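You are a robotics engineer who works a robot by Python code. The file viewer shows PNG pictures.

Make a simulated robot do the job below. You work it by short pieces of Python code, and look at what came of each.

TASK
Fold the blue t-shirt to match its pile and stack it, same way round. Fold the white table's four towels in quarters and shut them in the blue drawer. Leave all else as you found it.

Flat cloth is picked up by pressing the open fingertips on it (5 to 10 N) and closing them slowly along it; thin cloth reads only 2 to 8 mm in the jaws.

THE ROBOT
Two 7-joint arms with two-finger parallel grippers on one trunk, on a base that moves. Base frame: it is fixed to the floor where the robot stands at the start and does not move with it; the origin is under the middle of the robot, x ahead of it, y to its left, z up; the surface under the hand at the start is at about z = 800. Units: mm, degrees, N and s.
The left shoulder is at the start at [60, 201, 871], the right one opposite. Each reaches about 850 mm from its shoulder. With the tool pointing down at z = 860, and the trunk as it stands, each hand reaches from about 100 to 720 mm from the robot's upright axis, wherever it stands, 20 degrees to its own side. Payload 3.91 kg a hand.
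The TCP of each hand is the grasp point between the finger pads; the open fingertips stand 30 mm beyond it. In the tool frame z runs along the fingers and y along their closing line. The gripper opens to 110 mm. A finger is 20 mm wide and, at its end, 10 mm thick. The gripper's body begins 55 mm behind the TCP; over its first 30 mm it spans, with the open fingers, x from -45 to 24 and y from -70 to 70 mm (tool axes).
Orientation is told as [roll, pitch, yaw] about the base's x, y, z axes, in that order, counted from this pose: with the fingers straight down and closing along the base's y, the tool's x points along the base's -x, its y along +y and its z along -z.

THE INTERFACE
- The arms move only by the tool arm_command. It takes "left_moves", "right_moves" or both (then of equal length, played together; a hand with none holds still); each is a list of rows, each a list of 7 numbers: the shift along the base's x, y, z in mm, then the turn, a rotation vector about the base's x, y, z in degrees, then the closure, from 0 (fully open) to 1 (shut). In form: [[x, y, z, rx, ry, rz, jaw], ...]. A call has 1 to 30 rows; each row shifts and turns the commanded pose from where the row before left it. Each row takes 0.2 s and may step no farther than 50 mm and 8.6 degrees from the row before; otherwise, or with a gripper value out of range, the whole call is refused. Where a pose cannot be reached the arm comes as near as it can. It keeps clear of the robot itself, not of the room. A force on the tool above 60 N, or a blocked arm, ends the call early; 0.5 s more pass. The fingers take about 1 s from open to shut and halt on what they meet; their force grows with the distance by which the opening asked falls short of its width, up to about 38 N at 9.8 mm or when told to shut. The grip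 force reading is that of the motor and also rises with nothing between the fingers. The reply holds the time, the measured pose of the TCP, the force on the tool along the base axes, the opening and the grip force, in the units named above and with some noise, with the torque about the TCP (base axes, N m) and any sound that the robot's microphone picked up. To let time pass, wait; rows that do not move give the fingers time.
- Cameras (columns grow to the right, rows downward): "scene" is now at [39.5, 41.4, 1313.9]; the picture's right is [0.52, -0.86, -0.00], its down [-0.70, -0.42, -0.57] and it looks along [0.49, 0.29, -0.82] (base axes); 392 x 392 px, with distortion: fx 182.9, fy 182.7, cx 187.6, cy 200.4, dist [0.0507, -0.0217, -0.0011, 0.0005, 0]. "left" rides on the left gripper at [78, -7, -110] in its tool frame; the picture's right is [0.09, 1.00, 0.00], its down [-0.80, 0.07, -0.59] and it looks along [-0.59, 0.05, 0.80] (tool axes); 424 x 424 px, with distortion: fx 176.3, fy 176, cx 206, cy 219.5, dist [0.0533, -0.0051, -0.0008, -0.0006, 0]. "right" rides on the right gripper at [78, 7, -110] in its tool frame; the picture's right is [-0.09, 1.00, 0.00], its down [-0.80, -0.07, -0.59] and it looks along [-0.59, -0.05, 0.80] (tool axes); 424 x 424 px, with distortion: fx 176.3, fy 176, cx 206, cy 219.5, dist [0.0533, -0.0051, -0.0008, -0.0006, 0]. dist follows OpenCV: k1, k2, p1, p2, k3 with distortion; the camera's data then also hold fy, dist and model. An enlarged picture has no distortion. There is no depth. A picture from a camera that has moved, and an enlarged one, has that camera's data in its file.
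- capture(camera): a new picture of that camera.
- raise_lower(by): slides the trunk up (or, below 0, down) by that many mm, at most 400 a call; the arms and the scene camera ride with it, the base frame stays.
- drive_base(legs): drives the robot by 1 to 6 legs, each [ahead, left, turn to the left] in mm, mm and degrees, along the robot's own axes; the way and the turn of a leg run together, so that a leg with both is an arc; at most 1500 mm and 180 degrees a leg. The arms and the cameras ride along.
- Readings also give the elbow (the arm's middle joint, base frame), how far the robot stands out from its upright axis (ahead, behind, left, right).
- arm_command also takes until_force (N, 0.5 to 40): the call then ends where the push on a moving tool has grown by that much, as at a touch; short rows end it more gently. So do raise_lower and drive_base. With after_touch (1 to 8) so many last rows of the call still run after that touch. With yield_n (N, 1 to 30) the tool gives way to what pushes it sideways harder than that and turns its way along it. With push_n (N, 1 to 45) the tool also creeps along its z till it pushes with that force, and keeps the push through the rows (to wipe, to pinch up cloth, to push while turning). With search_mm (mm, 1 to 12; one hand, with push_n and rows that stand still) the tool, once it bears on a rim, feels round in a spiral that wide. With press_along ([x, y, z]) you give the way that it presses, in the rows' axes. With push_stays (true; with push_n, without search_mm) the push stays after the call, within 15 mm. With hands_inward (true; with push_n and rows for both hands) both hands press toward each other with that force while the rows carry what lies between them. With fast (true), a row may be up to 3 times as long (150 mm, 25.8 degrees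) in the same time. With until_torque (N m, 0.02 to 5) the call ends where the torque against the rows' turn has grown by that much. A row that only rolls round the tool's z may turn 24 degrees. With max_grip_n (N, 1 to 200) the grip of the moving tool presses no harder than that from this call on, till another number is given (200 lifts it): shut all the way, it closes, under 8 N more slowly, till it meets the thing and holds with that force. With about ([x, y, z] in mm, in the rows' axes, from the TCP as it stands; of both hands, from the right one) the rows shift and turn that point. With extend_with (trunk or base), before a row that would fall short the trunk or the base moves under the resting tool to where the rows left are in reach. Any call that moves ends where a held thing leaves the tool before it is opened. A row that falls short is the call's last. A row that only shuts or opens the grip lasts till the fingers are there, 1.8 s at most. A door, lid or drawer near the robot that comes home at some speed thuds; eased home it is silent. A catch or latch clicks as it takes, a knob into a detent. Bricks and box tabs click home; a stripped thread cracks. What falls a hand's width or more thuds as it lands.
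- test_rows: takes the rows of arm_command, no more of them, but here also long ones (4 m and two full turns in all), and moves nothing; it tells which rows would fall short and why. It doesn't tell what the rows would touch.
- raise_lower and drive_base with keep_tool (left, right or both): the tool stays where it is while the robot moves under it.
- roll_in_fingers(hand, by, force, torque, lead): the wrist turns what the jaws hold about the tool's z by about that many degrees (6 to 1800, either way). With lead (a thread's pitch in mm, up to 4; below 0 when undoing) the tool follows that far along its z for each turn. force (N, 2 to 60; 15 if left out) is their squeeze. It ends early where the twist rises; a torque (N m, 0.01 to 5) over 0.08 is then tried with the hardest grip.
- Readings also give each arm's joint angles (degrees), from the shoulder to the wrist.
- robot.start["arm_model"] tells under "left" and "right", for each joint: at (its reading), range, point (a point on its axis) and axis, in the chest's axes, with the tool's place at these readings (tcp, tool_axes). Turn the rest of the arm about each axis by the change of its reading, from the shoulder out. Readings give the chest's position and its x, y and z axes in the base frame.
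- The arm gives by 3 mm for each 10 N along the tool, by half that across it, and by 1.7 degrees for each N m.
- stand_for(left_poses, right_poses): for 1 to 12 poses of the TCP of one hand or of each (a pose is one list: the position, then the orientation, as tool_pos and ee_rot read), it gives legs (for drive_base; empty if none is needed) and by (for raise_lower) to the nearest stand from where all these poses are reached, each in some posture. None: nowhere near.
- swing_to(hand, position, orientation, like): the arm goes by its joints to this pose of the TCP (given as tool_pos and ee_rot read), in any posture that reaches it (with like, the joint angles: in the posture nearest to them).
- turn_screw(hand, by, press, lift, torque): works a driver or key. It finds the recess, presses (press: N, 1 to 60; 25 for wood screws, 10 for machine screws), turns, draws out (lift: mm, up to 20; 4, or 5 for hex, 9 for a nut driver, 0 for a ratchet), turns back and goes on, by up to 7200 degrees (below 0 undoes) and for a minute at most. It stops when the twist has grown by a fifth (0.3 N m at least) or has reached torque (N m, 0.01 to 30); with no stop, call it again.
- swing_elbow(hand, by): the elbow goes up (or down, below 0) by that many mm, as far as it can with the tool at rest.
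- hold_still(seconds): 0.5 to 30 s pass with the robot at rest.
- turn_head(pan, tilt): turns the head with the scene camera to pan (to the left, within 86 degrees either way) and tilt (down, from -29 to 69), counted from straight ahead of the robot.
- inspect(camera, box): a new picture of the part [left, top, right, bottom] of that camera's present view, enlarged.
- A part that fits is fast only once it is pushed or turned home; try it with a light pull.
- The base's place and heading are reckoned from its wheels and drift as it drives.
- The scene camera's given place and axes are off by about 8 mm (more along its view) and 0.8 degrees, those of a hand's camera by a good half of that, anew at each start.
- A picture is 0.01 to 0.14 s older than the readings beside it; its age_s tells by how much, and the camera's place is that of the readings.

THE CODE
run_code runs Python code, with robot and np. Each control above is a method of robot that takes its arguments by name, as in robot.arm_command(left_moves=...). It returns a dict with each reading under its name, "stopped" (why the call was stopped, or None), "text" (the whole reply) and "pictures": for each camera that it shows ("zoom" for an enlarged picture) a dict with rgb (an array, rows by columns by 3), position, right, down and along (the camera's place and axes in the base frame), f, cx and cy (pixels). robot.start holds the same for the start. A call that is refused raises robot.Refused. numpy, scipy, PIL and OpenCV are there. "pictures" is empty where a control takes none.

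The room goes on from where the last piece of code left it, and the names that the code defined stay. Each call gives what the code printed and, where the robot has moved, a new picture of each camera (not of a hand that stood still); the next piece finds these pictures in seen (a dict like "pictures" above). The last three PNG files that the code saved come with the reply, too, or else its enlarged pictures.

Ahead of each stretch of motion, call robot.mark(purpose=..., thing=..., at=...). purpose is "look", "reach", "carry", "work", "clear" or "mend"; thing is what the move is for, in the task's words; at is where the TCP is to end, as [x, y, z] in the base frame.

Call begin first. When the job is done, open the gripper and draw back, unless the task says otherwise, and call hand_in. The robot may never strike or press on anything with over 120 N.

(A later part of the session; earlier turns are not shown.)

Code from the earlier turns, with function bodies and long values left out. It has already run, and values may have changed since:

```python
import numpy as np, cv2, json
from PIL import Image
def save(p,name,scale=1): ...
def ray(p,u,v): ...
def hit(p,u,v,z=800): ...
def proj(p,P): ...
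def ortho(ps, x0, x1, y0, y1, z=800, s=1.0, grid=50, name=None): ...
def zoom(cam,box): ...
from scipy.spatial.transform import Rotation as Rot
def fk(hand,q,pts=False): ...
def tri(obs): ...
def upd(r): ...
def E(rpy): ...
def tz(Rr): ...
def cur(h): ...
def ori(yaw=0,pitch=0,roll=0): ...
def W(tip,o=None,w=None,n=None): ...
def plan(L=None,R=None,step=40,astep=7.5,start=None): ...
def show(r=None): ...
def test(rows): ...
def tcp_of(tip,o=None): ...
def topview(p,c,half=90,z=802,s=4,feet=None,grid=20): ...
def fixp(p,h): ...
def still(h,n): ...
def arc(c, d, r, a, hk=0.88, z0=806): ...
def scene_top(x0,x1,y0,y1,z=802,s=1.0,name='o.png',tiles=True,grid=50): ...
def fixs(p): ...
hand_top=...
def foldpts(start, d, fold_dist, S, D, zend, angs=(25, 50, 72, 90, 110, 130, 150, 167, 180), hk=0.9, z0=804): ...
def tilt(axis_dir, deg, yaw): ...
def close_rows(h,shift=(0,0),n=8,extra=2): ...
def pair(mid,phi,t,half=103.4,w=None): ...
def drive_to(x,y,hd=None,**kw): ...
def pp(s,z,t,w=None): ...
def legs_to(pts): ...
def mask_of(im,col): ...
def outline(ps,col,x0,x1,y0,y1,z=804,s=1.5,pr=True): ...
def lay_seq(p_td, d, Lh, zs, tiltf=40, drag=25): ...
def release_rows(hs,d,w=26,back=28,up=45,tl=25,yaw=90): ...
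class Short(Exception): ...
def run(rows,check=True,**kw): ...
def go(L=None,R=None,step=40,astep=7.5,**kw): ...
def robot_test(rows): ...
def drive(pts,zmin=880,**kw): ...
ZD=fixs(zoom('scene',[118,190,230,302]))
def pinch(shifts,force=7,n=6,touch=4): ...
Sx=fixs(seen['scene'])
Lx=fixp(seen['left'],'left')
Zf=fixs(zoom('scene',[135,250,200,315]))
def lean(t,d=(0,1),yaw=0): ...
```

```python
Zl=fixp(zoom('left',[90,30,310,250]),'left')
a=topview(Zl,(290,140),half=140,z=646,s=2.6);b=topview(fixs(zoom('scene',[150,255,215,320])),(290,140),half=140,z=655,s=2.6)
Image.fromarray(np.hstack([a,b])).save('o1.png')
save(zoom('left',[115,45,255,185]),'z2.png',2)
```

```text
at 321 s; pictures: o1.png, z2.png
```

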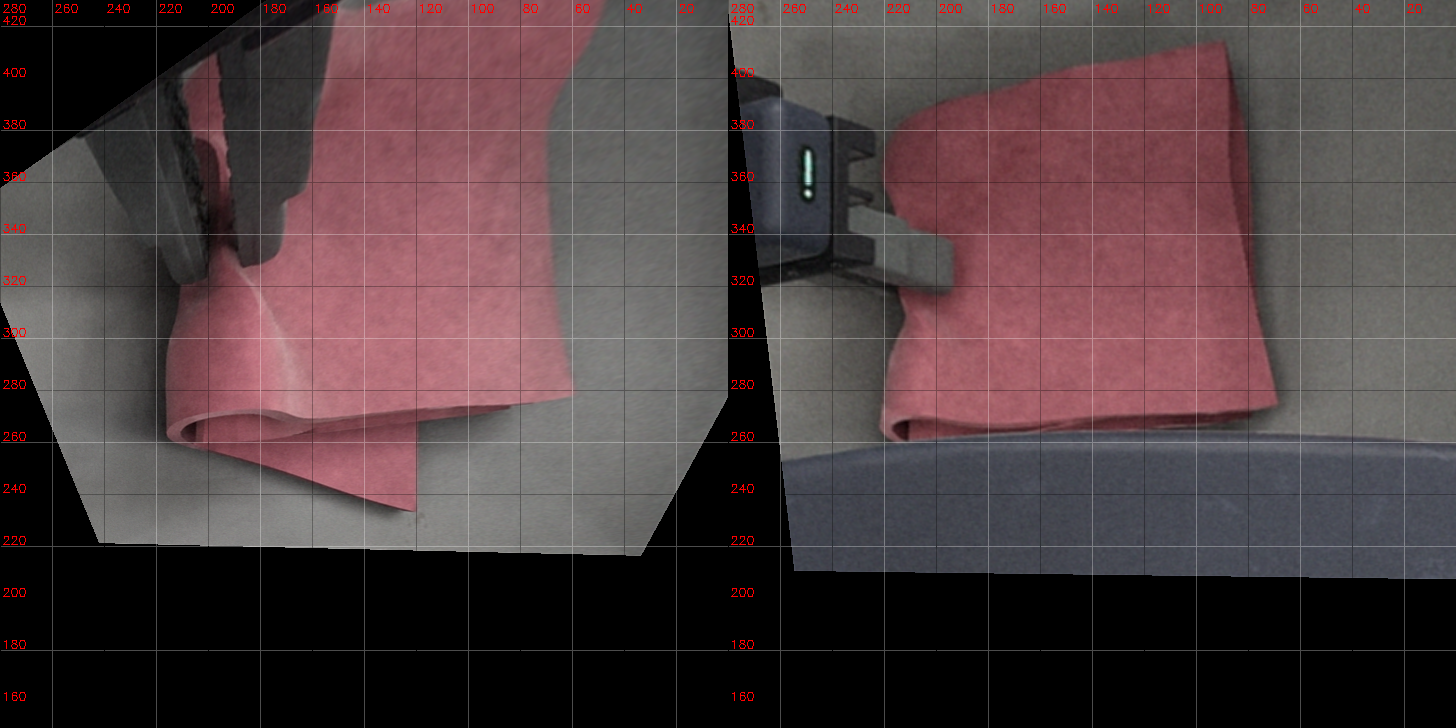

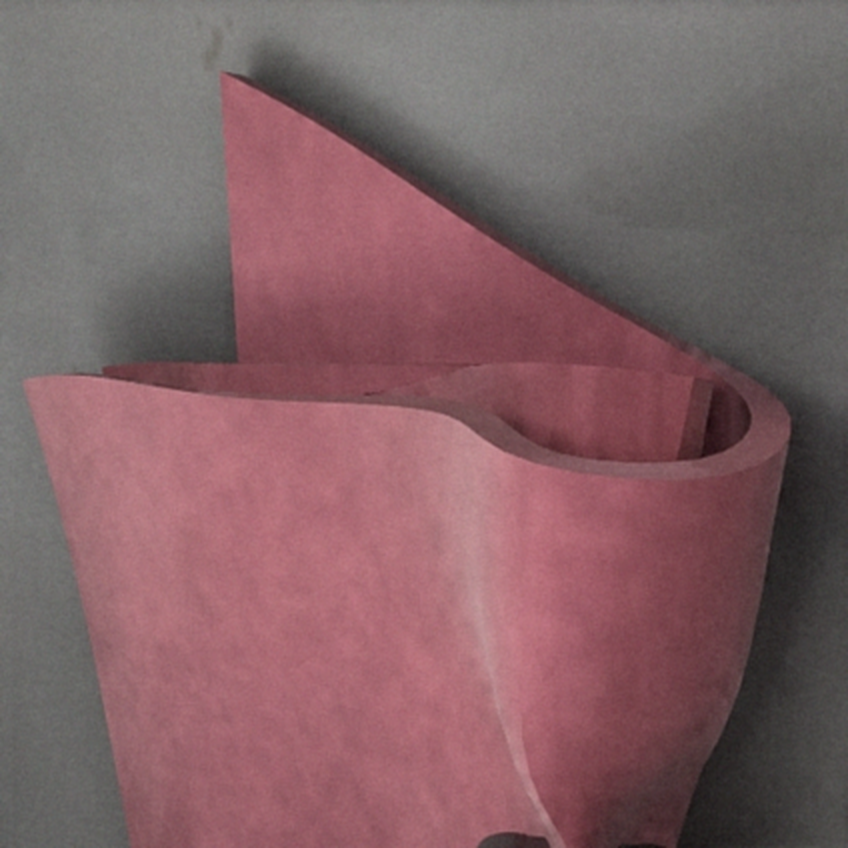

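```python
robot.mark(purpose='mend',thing='pink towel: second fold came out skewed',at=[343,100,682])
p,o=cur('left')
go([W(p+[0,0,1.5],None,18),W(p+[0,0,3],None,28),W(p+[0,0,4.5],None,28),W(p+[0,26,12],None,28,n=2),W(p+[5,25,70],lean(15),32),W([345,115,735],ori(8),32)],None,step=30)
Zl=fixp(robot.capture(camera='left')['pictures']['left'],'left')
a=topview(Zl,(320,140),half=140,z=650,s=2.6,feet=[(343,101,8,32)]);b=topview(fixs(zoom('scene',[150,255,215,320])),(320,140),half=140,z=655,s=2.6)
Image.fromarray(np.hstack([a,b])).save('o1.png')
```

```text
t 324.2 stopped: None base [26.2, 93.2, -0.7]
  left tip [345.3 113.6 735.2] rot [-0.1, 0.1, 8.1] F [-0.1, -0.1, -0.1] w 31.2 g 0.0 q [-40, 78, -16, 114, -23, 0, 66]
  right tip [ 526.6 -298.3  984.9] rot [0.0, 0.0, 60.1] F [0.3, 0.7, 0.3] w 29.8 g 0.1 q [15, 34, -5, 84, -19, 57, -70]
at 324 s; pictures: scene, left, o1.png
```

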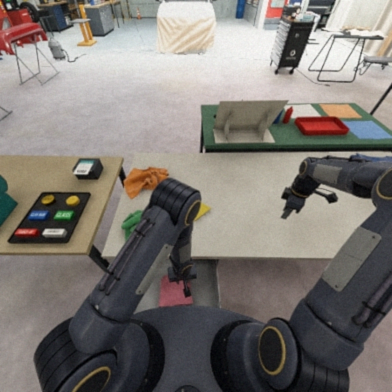

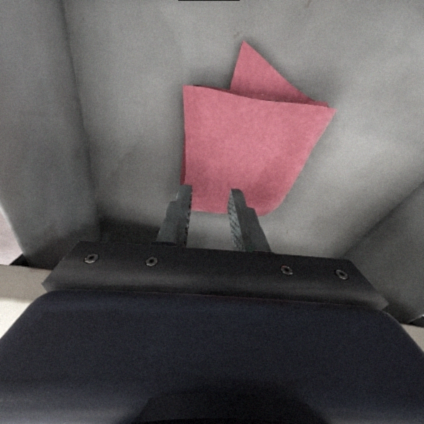

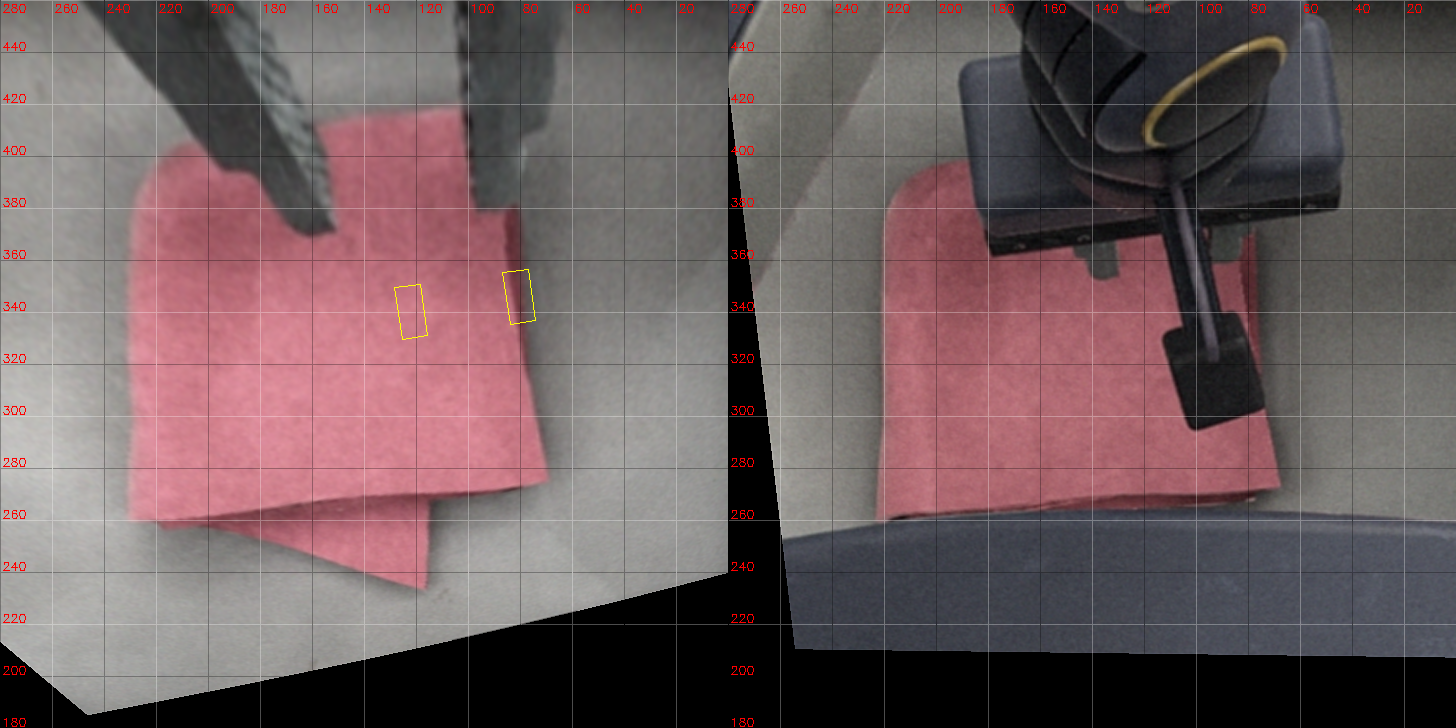

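```python
op=ori(8)
go([W([344,100,690],op,28),W([344,100,660],op,28,n=2)],None)
r=pinch({'left':tuple(op.apply([0,10,0])[:2])},n=6,touch=6,force=6)
p,o=cur('left')
go([W(p+[0,10,50]),W(p+[-5,45,130],ori(4)),W(p+[-10,60,220],ori(0)),W([330,150,935],ori(0))],None,step=28)
save(zoom('scene',[130,215,240,325]),'z1.png',2)
```

```text
t 325.5 stopped: None base [26.3, 93.2, -0.7]
  left tip [343.6 100.3 659.8] rot [-0.1, 0.1, 8.1] F [0.2, -0.2, 0.1] w 28.2 g 0.1 q [-39, 92, -17, 103, -20, -3, 67]
  right tip [ 526.4 -298.7  984.9] rot [0.0, 0.0, 60.1] F [0.3, 0.8, 0.2] w 29.8 g 0.0 q [15, 34, -5, 84, -19, 57, -70]
t 328.3 stopped: None base [26.3, 93.1, -0.7]
  left tip [343.2 110.2 652.2] rot [0.0, -0.1, 8.0] F [0.1, -1.6, 4.7] w 0.0 g 29.7 q [-38, 93, -18, 103, -21, -5, 66]
  right tip [ 526.4 -298.7  984.8] rot [0.0, 0.0, 60.1] F [0.3, 0.5, -0.1] w 29.8 g 0.0 q [15, 34, -5, 84, -19, 57, -70]
t 331.4 stopped: None base [26.2, 93.2, -0.7]
  left tip [329.2 151.1 933.2] rot [-0.1, -0.1, 0.3] F [0.0, -0.1, -0.3] w 0.0 g 29.5 q [-39, 36, -10, 130, -25, 27, 55]
  right tip [ 526.4 -298.5  984.9] rot [0.0, 0.0, 60.1] F [0.1, 0.6, -0.2] w 29.8 g 0.0 q [15, 34, -5, 84, -19, 57, -70]
at 331 s; pictures: scene, left, z1.png
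```

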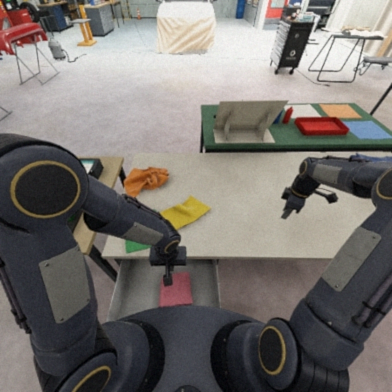

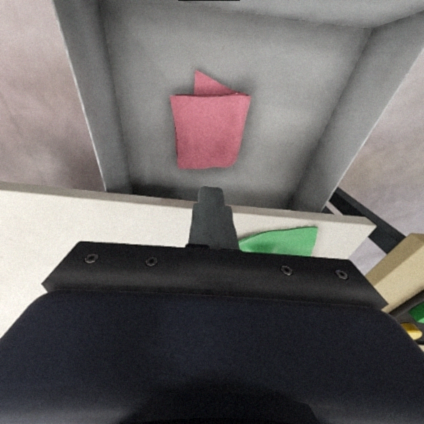

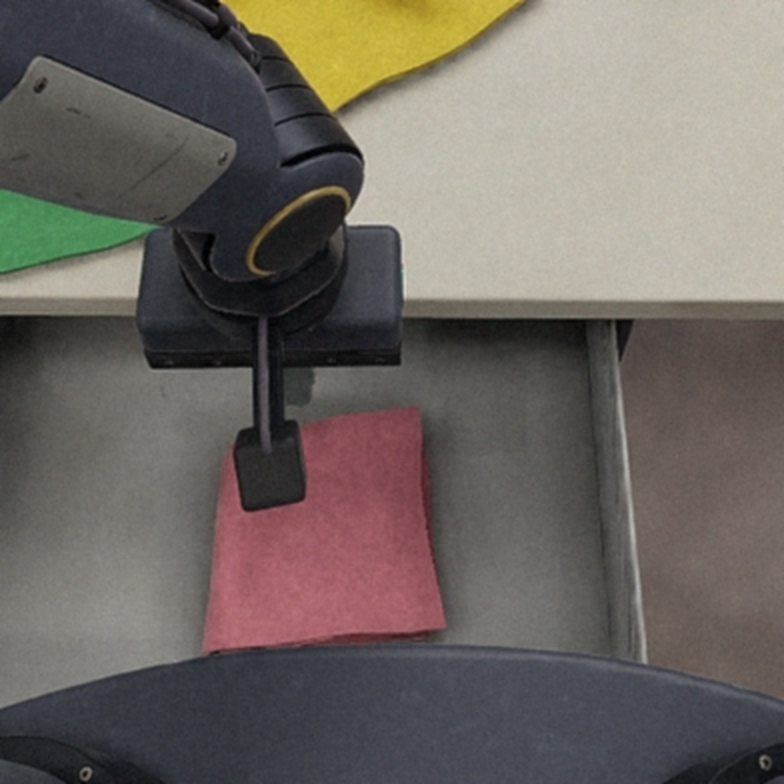

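```python
nd=ori(8).apply([0,1,0])[:2]
osc=tilt(tuple(-nd),10,8)
go([W([342,100,740],osc,38),W([344,94,680],osc,38),W([344,93,657],osc,38,n=2)],None)
r=run({'left':still('left',6)},push_n=7);show()
save(zoom('left',[130,120,290,280]),'z1.png',2)
```

```text
t 333.8 stopped: None base [26.2, 93.2, -0.7]
  left tip [344.5  92.4 656.7] rot [10.1, 0.3, 7.8] F [0.0, -0.2, 0.2] w 37.8 g 0.1 q [-45, 95, -16, 95, -19, 13, 71]
  right tip [ 526.5 -298.7  984.9] rot [0.0, 0.0, 60.1] F [0.5, 0.2, 0.2] w 29.8 g 0.1 q [15, 34, -5, 84, -19, 57, -70]
t 335.4 stopped: None base [26.2, 93.2, -0.7]
  left tip [344.2  94.5 649. ] rot [10.2, 0.2, 7.8] F [-0.4, -0.7, 3.3] w 37.8 g 0.1 q [-44, 96, -16, 95, -19, 12, 71]
  right tip [ 526.3 -298.7  984.9] rot [0.0, 0.0, 60.1] F [0.5, 0.2, 0.2] w 29.8 g 0.1 q [15, 34, -5, 84, -19, 57, -70]
at 335 s; pictures: scene, left, z1.png
```

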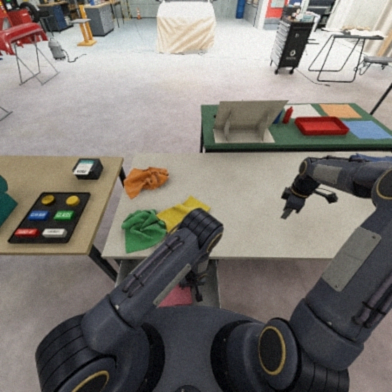

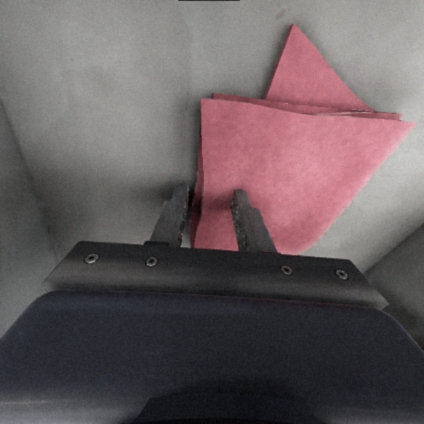

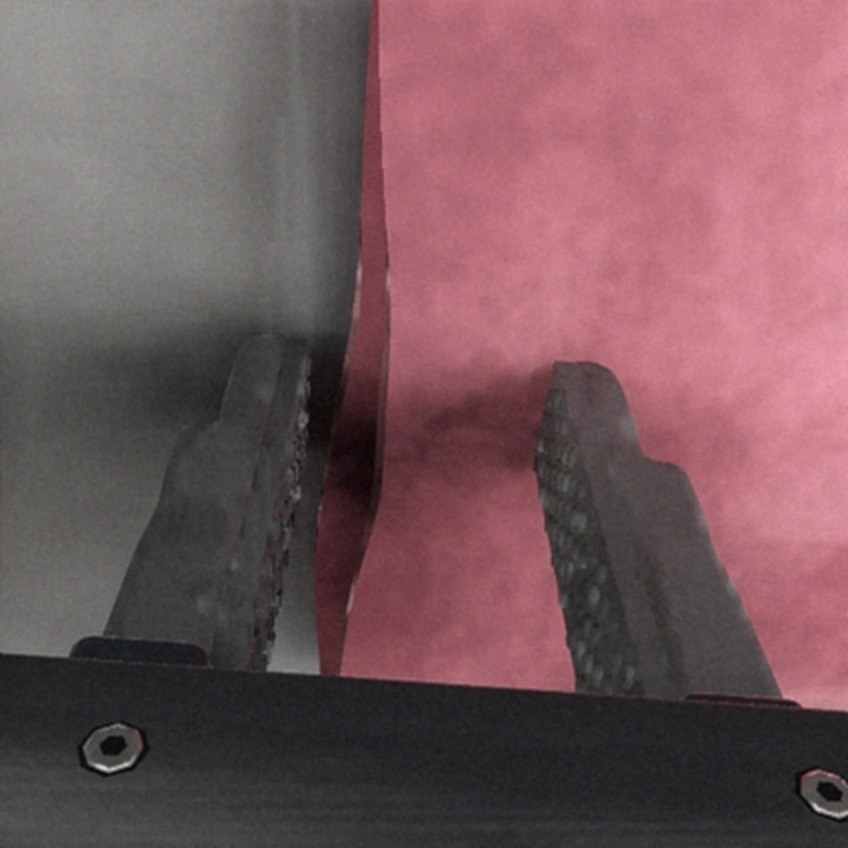

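```python
r=pinch({'left':(nd[0]*12,nd[1]*12,-3)},n=8,touch=2,force=7)
if r['left_width']>2:
    p,o=cur('left')
    go([W(p+[0,5,40])],None,step=15)
    save(zoom('left',[110,80,310,280]),'z1.png',2)
```

```text
t 338.1 stopped: None base [26.3, 93.1, -0.7]
  left tip [343.7 104.6 650.1] rot [10.3, 0.0, 7.8] F [0.7, -2.2, 8.6] w 6.8 g 29.4 q [-44, 96, -17, 96, -19, 11, 71]
  right tip [ 526.4 -298.7  984.8] rot [0.0, 0.0, 60.1] F [0.6, 0.2, 0.0] w 29.8 g 0.0 q [15, 34, -5, 84, -19, 57, -70]
t 339.7 stopped: None base [26.2, 93.2, -0.7]
  left tip [342.8 111.3 686.2] rot [10.3, 0.1, 7.8] F [0.3, -0.1, -0.2] w 5.0 g 23.8 q [-45, 90, -18, 102, -19, 11, 70]
  right tip [ 526.4 -298.7  984.9] rot [0.0, 0.0, 60.1] F [0.6, 0.2, -0.1] w 29.8 g 0.1 q [15, 34, -5, 84, -19, 57, -70]
at 340 s; pictures: scene, left, z1.png
```

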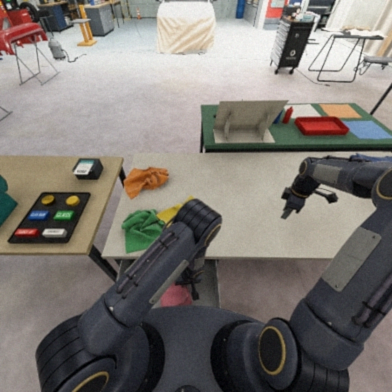

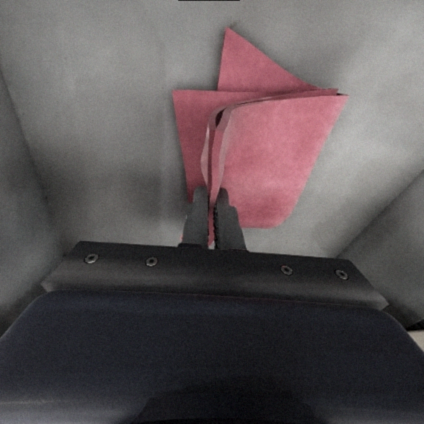

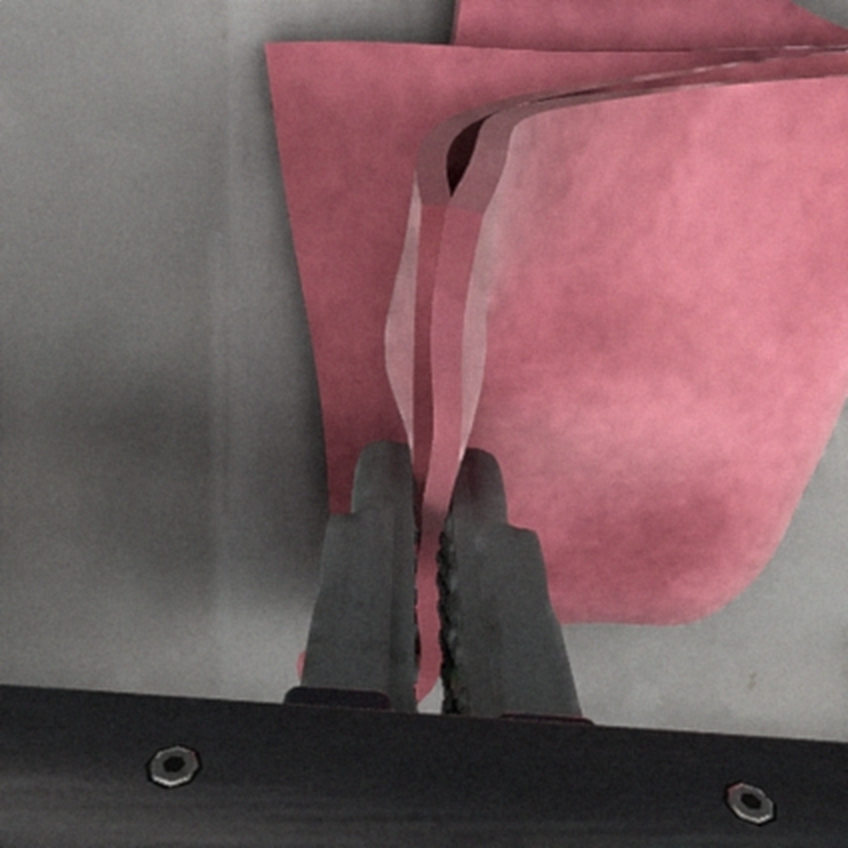

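```python
go([W([338,140,770],ori(4)),W([330,170,860],ori(0)),W([325,180,950],ori(0))],None,step=28)
save(zoom('left',[130,40,300,210]),'z2.png',2)
save(zoom('scene',[120,225,220,325]),'z1.png',2)
```

```text
t 342.6 stopped: None base [26.2, 93.2, -0.7]
  left tip [325.1 180.1 950.2] rot [-0.2, -0.1, 0.1] F [0.1, -0.1, -0.4] w 5.0 g 23.4 q [-35, 29, -10, 133, -27, 30, 52]
  right tip [ 526.4 -298.4  985.1] rot [0.0, 0.0, 60.1] F [0.4, 0.2, -0.1] w 29.8 g 0.0 q [15, 34, -5, 84, -19, 57, -70]
at 343 s; pictures: scene, left, z2.png, z1.png
```

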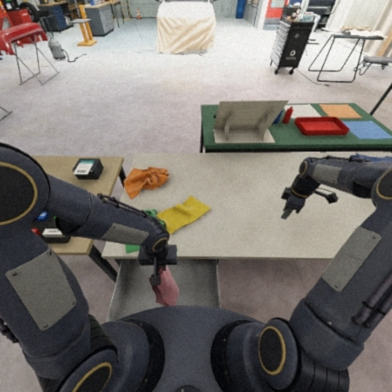

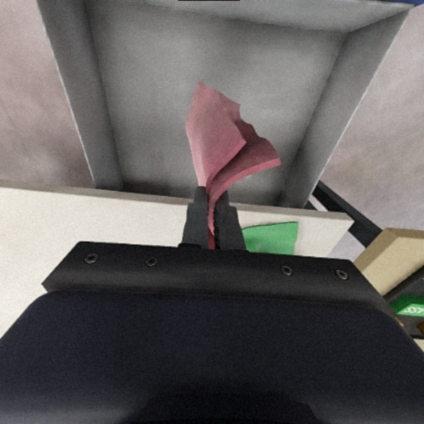

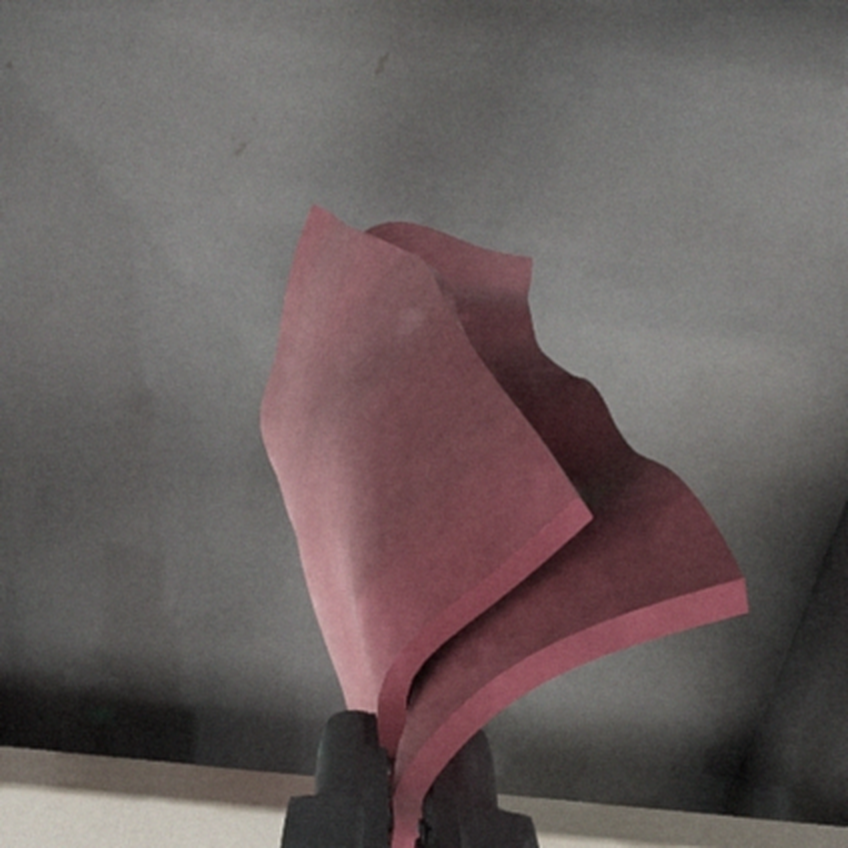

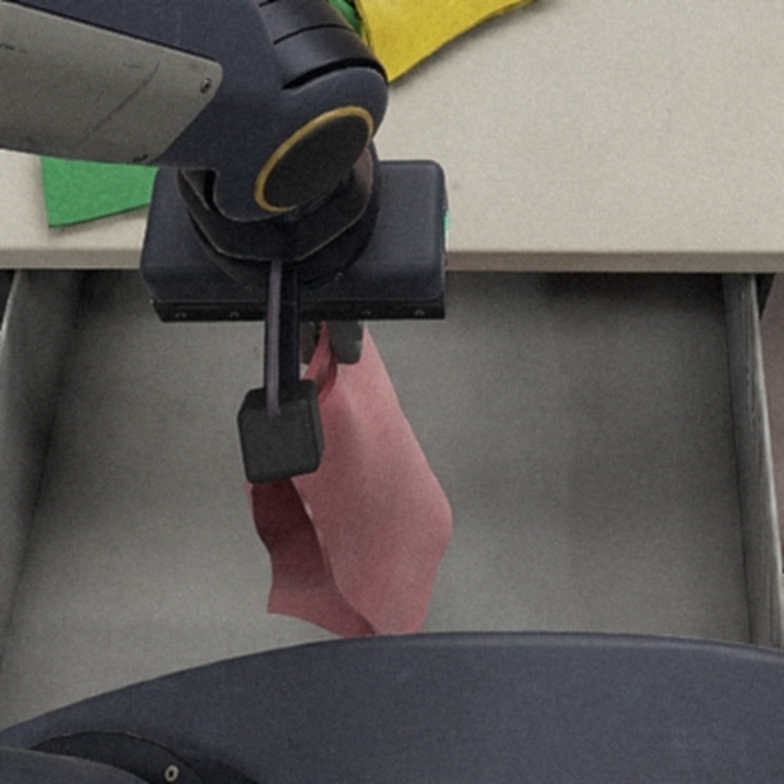

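```python
robot.mark(purpose='mend',thing='pink towel: lay it out doubled on the table',at=[470,-190,845])
go([W([330,175,1060],ori(-15)),W([400,170,1125],ori(-45)),W([560,150,1125],tilt((-1,0),15,-90))],None,step=32)
drive([(130,-240,0)])
save(zoom('scene',[120,130,250,260]),'z1.png',2)
```

```text
t 347.4 stopped: None base [26.2, 93.2, -0.7]
  left tip [ 560.2  150.3 1124.7] rot [15.0, 0.1, -90.3] F [-0.2, 0.8, -0.2] w 5.0 g 23.8 q [-21, 32, 8, 85, -33, 62, -50]
  right tip [ 526.1 -298.4  985.1] rot [0.0, 0.0, 60.1] F [0.6, 0.2, 0.2] w 29.8 g 0.0 q [15, 34, -5, 84, -19, 57, -70]
t 350.4 stopped: None base [138.1, -249.8, 0.4]
  left tip [ 669.1 -183.7 1124.7] rot [15.0, 0.1, -89.5] F [-0.2, 0.9, -0.1] w 5.0 g 23.5 q [-21, 32, 8, 85, -33, 63, -50]
  right tip [ 640.9 -632.4  985. ] rot [0.0, 0.0, 60.8] F [0.2, 0.4, 0.0] w 29.8 g 0.0 q [15, 34, -5, 84, -19, 57, -70]
at 351 s; pictures: scene, right, left, z1.png
```

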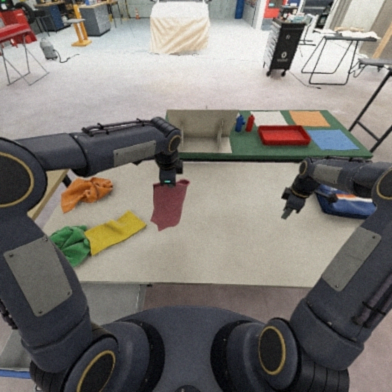

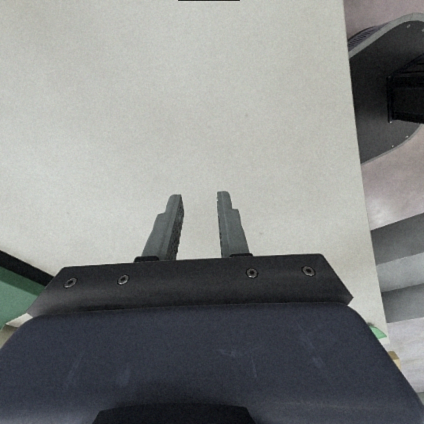

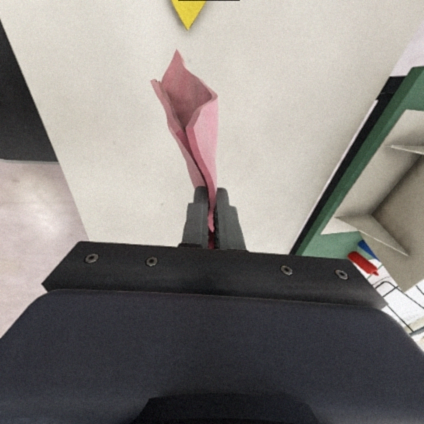

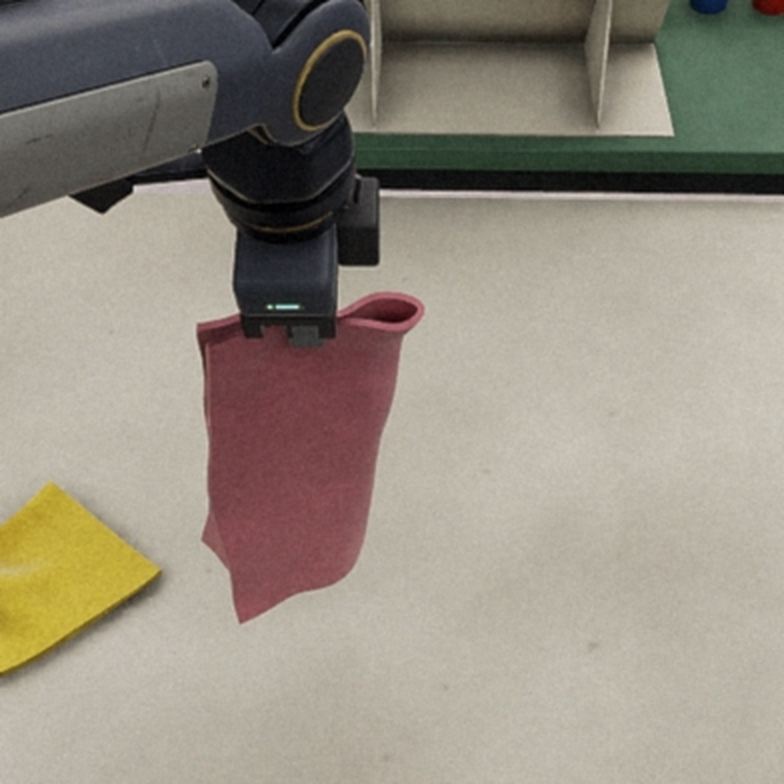

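```python
Y=-200
def tf(t,yaw=-90): return tilt((-1,0),t,yaw)
go([W([790,Y,1110],tf(25)),W([835,Y,1080],tf(28))],None,step=25)
go([W([820,Y,1064],tf(28)),W([760,Y,1050],tf(28)),W([695,Y,1003],tf(28)),W([620,Y,936],tf(28)),W([555,Y,866],tf(30)),W([515,Y,820],tf(32))],None,step=24)
_=scene_top(420,900,-400,100,s=2,z=808)
```

```text
t 356.0 stopped: None base [138.1, -249.8, 0.4]
  left tip [ 834.3 -199.6 1080.5] rot [28.0, 0.1, -90.0] F [-0.1, 1.6, 0.4] w 5.0 g 23.1 q [-18, 53, 4, 59, -39, 52, -54]
  right tip [ 641.  -632.5  984.9] rot [0.0, 0.0, 60.9] F [0.1, 0.3, 0.2] w 29.8 g 0.1 q [15, 34, -5, 84, -19, 57, -70]
t 361.2 stopped: None base [138.1, -249.8, 0.4]
  left tip [ 514.5 -200.5  820.6] rot [31.7, -0.1, -89.9] F [-0.2, 1.7, 0.7] w 5.0 g 23.4 q [-80, 91, -46, 130, -20, -31, -3]
  right tip [ 641.  -632.6  984.9] rot [0.0, 0.0, 60.9] F [0.2, 0.2, -0.1] w 29.8 g 0.0 q [15, 34, -5, 84, -19, 57, -70]
at 361 s; pictures: scene, left, o.png
```

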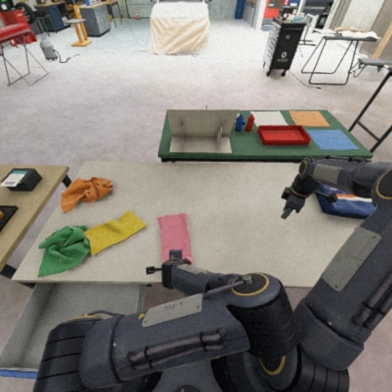

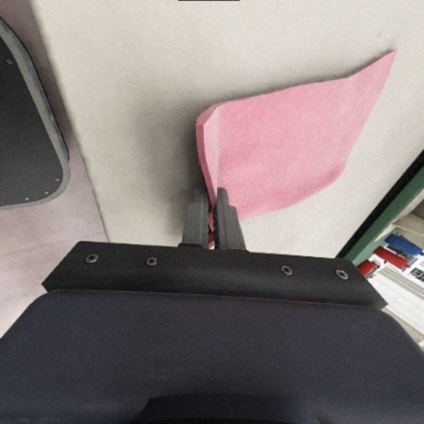

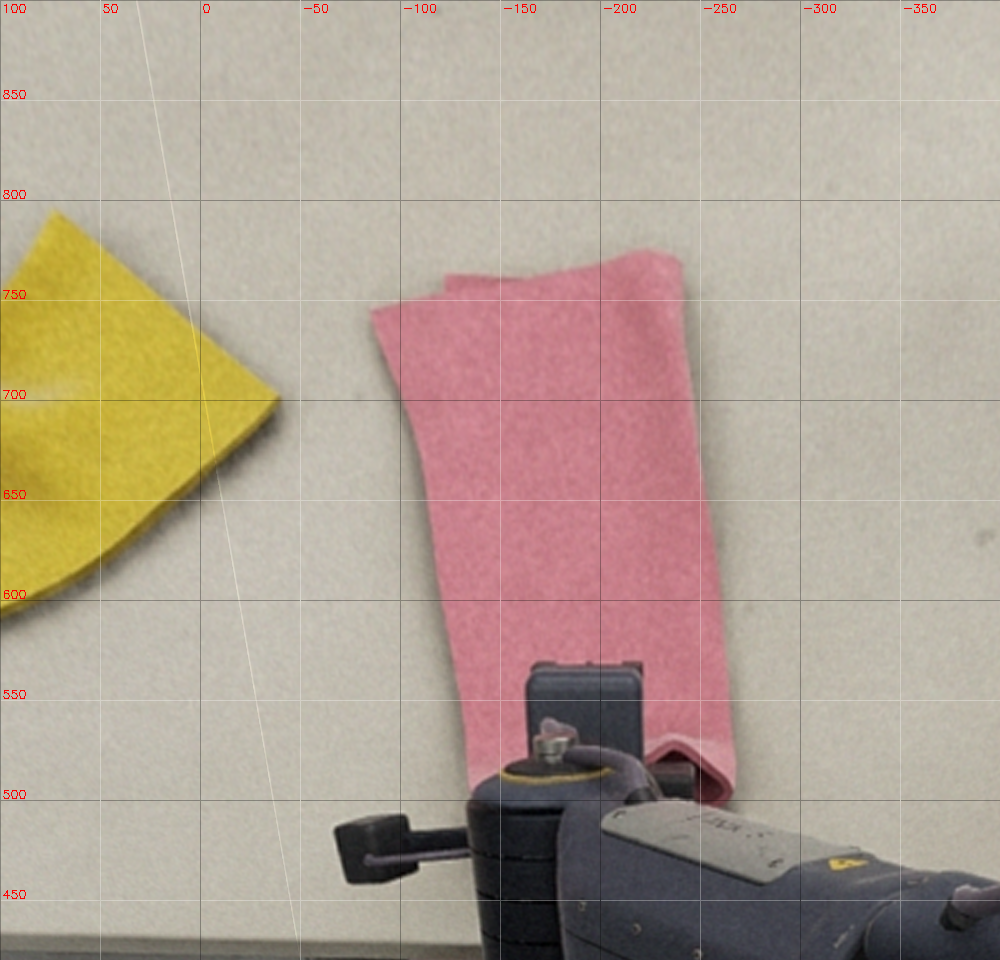

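```python
p,o=cur('left')
go([W(p+[0,0,1.5],None,16),W(p+[0,0,3],None,26),W(p+[0,0,4.5],None,26),W(p+[-16,0,14],tf(26),26,n=2),W(p+[-5,0,70],tf(10),30)],None,step=30)
robot.mark(purpose='mend',thing='pink towel: line up the far corners',at=[733,-99,835])
r=upd(robot.swing_to(hand='left',position=[715,-95,915],orientation=[0,0,10],like=[5,65,0,65,-22,48,10]));show()
_=scene_top(420,900,-400,100,s=2,z=808)
hand_top((690,-160),None,half=130,z=806,s=3.5,fl=[(733,-99,10,28)])
```

```text
t 363.9 stopped: None base [138.1, -249.8, 0.4]
  left tip [ 509.9 -199.7  889.3] rot [10.2, 0.1, -90.0] F [0.2, 0.5, 0.3] w 30.0 g 0.1 q [-38, 48, -13, 123, -51, 17, -13]
  right tip [ 641.  -632.6  984.9] rot [0.0, 0.0, 60.9] F [0.5, 0.3, 0.1] w 29.8 g 0.0 q [15, 34, -5, 84, -19, 57, -70]
t 366.7 stopped: None base [138.1, -249.8, 0.4]
  left tip [714.8 -95.6 885.4] rot [-0.1, 0.0, 9.9] F [0.2, -0.1, -0.3] w 30.0 g 0.0 q [-9, 59, -7, 74, -18, 50, 27]
  right tip [ 641.  -632.3  985. ] rot [0.0, 0.0, 60.9] F [0.4, 0.0, 0.1] w 29.8 g 0.1 q [15, 34, -5, 84, -19, 57, -70]
at 367 s; pictures: scene, left, o.png, o1.png
```

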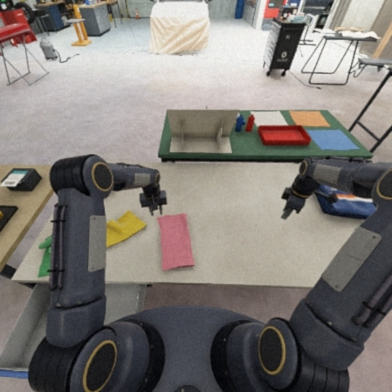

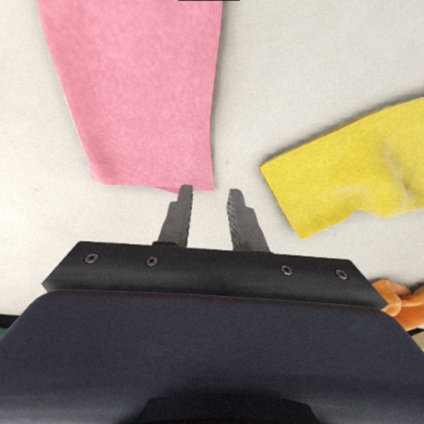

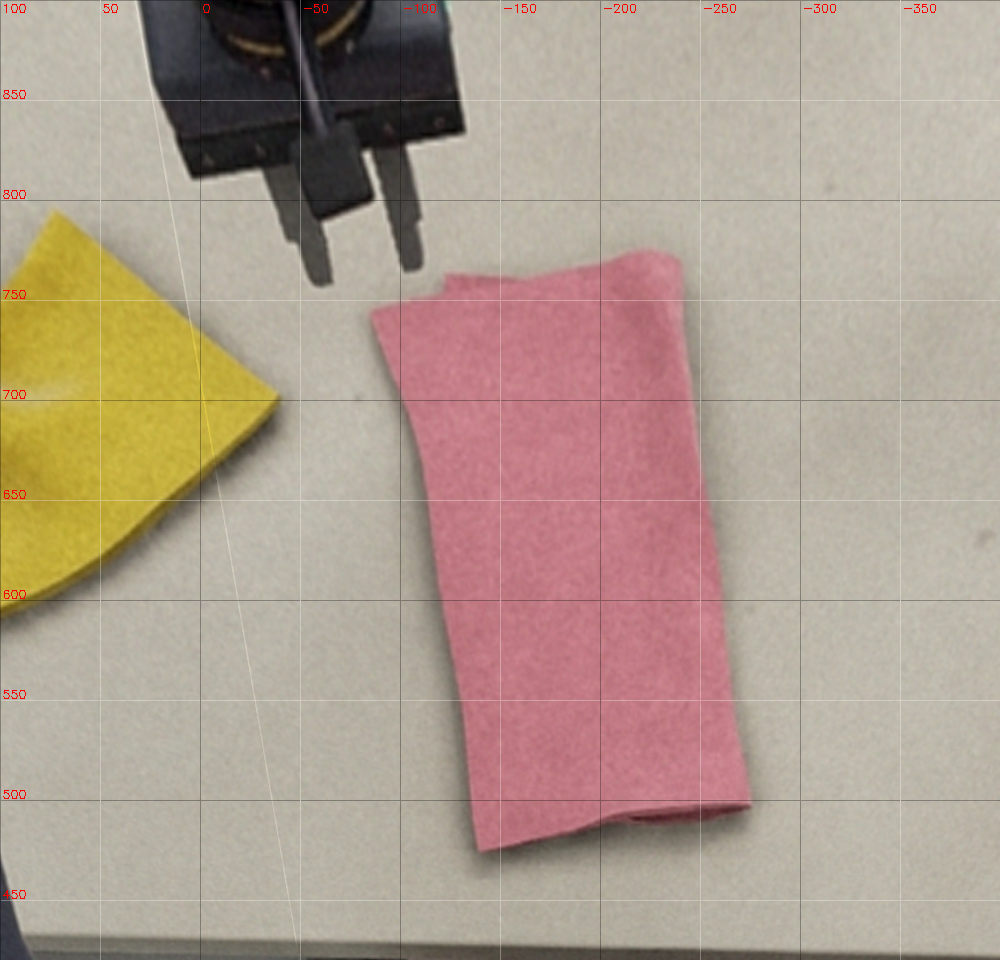

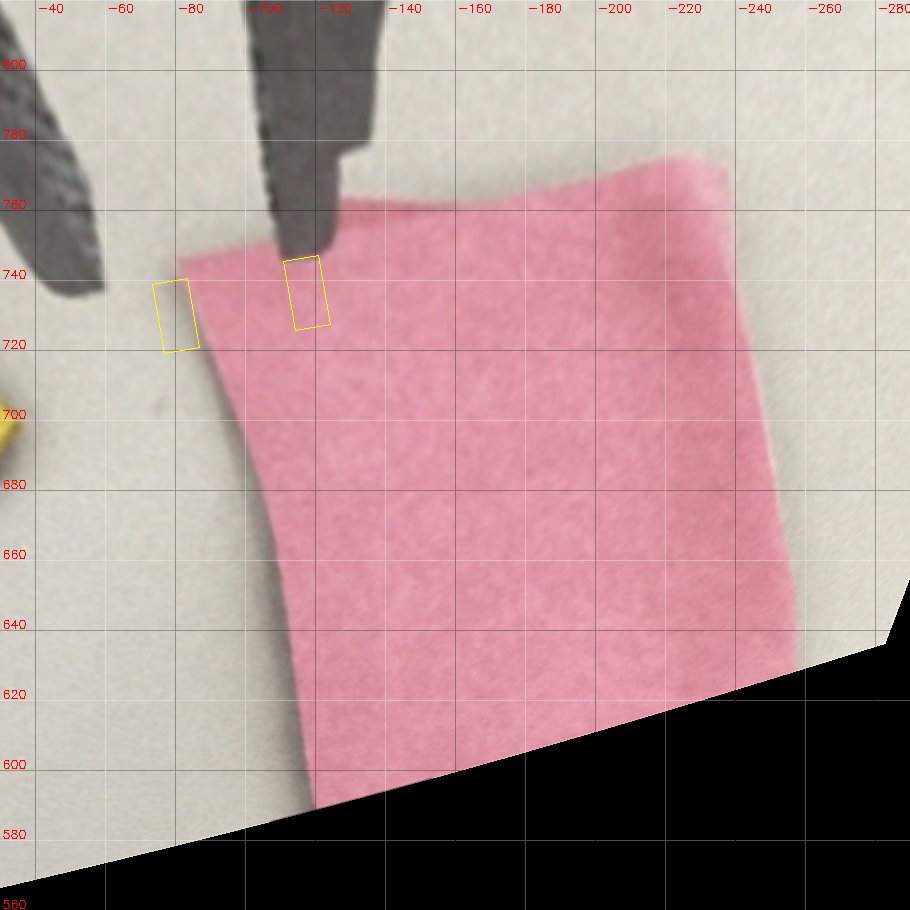

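```python
def scoop_pose(n_in,t,yaw): return tilt(tuple(-np.array(n_in)),t,yaw)   # fingers lean toward the cloth (direction n_in)
n_in=ori(18).apply([0,-1,0])[:2]
osc=scoop_pose(n_in,6,18)
go([W([735,-94,840],osc,32),W([735,-94,811],osc,32,n=2)],None)
r=pinch({'left':(n_in[0]*11,n_in[1]*11,-1.5)},n=7,touch=5,force=7)
if r['left_width']>1:
    go([W([740,-115,835],ori(15)),W([748,-160,885],ori(12)),W([757,-220,915],ori(8)),W([763,-275,912],ori(6))],None,step=22)
    save(zoom('scene',[140,190,220,270]),'z1.png',2)
```

```text
t 368.1 stopped: None base [138.1, -249.8, 0.4]
  left tip [735.2 -93.6 810.5] rot [-5.6, -0.1, 18.1] F [-0.2, 0.2, 0.0] w 33.0 g 0.0 q [-2, 69, -6, 68, -14, 42, 28]
  right tip [ 640.9 -632.3  985.1] rot [0.0, 0.0, 60.9] F [0.5, 0.3, 0.2] w 29.8 g 0.1 q [15, 34, -5, 84, -19, 57, -70]
t 371.0 stopped: None base [138.1, -249.7, 0.4]
  left tip [ 739.5 -104.6  804. ] rot [-6.0, -0.2, 18.3] F [0.6, 1.2, 6.4] w 5.5 g 6.9 q [-3, 70, -6, 66, -13, 42, 29]
  right tip [ 641.  -632.2  985. ] rot [0.0, 0.0, 60.9] F [0.3, 0.1, 0.1] w 29.8 g 0.1 q [15, 34, -5, 84, -19, 57, -70]
t 374.5 stopped: None base [138.1, -249.8, 0.4]
  left tip [ 762.3 -274.7  909.7] rot [0.2, 0.4, 5.7] F [-0.2, 0.0, -0.2] w 5.2 g 5.3 q [-23, 78, -5, 41, -14, 70, 33]
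  right tip [ 641.  -632.7  984.9] rot [0.0, 0.0, 60.9] F [0.3, 0.2, 0.3] w 29.8 g 0.0 q [15, 34, -5, 84, -19, 57, -70]
at 375 s; pictures: scene, left, z1.png
```

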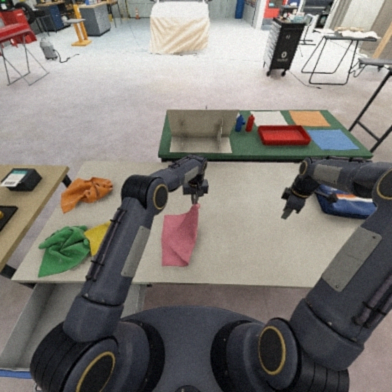

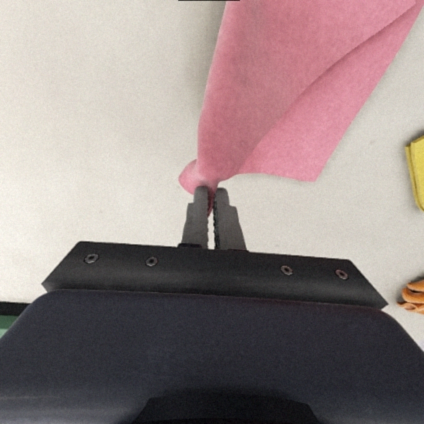

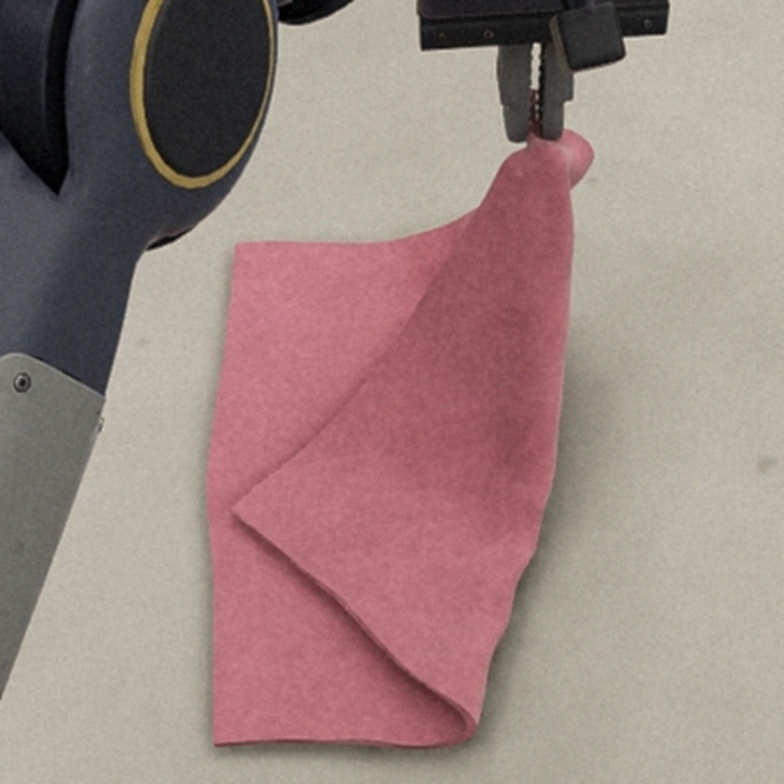

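```python
robot.mark(purpose='mend',thing='pink towel: lay it out flat again',at=[750,-140,835])
go([W([755,-305,860],ori(6)),W([755,-306,858],None,16),W([755,-307,856],None,30),W([755,-308,857],None,30),W([752,-290,905],ori(3),32),W([745,-130,900],ori(0),32)],None,step=35)
_=scene_top(420,900,-450,50,s=2,z=804)
```

```text
t 377.6 stopped: None base [138.1, -249.8, 0.4]
  left tip [ 744.4 -129.6  899.8] rot [-0.3, -0.2, 0.0] F [0.1, -0.4, -0.1] w 30.2 g 0.0 q [-11, 63, -6, 64, -17, 56, 18]
  right tip [ 641.  -632.5  984.9] rot [0.0, 0.0, 60.8] F [0.3, 0.4, 0.2] w 29.8 g 0.1 q [15, 34, -5, 84, -19, 57, -70]
at 378 s; pictures: scene, left, o.png
```

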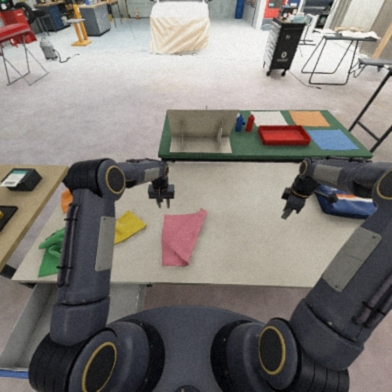

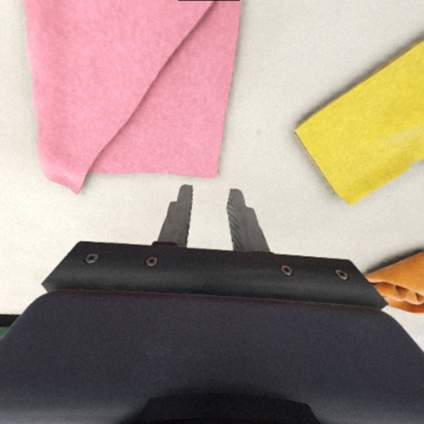

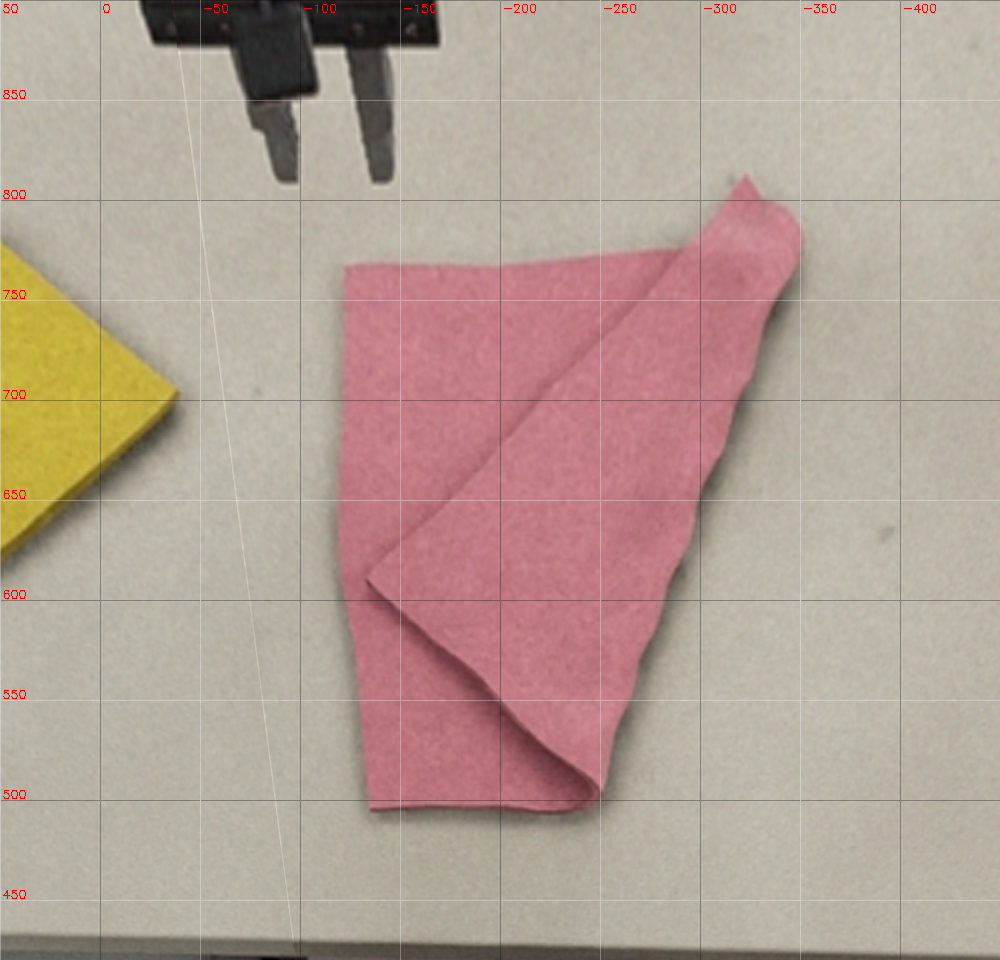

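```python
n_in=np.array([0,-1.]);osc=scoop_pose(n_in,6,0)
go([W([754,-133,880],osc,32),W([755,-133,840],osc,32),W([755,-133,811],osc,32,n=2)],[W([530,-250,900],ori(15),32),W([507,-145,840],osc,32),W([507,-145,811],osc,32,n=2)])
r=pinch({'left':(0,-11,-1.5),'right':(0,-11,-1.5)},n=7,touch=5,force=7)
def pair2(mid,phi,t,half,dyaw=(0,0),w=None,v=0):
    # hands on a line: phi=0 left is far, phi=90 left is on the left; t>0 leans the fingers toward the cloth, which trails to -y (phi=0) or +x (phi=90)
    Rz=Rot.from_euler('z',phi,degrees=True);d=Rz.apply([half,0,0]);out=[]
    for sg,dy in zip((1,-1),dyaw):
        out.append(W(np.array(mid)+sg*d,Rz*tilt((0,1),t,0)*Rot.from_euler('y',sg*v,degrees=True)*ori(dy),w))
    return out
if min(r['left_width'],r['right_width'])>1:
    tl,_=cur('left');tr,_=cur('right');half=np.linalg.norm((tl-tr)[:2])/2;print(half)
    P=[pair2(m,ph,t,half) for m,ph,t in [((631,-160,870),3,4),((631,-190,970),5,0),((635,-215,1060),20,0),((660,-235,1105),50,8),((720,-240,1115),90,18)]]
    go([p[0] for p in P],[p[1] for p in P],step=30,astep=6)
    save(zoom('scene',[120,130,250,260]),'z1.png',2)
```

```text
t 382.1 stopped: None base [138.1, -249.8, 0.4]
  left tip [ 755.3 -133.   810.7] rot [-5.5, 0.3, 0.0] F [0.1, 0.1, -0.3] w 30.2 g 0.0 q [-5, 74, -4, 58, -14, 50, 13]
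  right tip [ 506.5 -144.8  811.8] rot [-6.2, 0.1, 0.1] F [0.3, 0.1, -0.3] w 32.8 g 0.0 q [-54, 76, -17, 90, -2, 35, 49]
t 384.9 stopped: None base [138.1, -249.8, 0.4]
  left tip [ 756.4 -144.4  803.1] rot [-5.8, 0.0, 0.1] F [-0.2, 1.5, 6.1] w 0.0 g 24.2 q [-5, 76, -4, 56, -14, 50, 14]
  right tip [ 507.5 -155.3  802.7] rot [-6.0, -0.1, 0.3] F [0.0, 1.7, 6.8] w 5.2 g 5.7 q [-53, 76, -17, 92, -2, 32, 48]
at 385 s; pictures: scene, right, left
```

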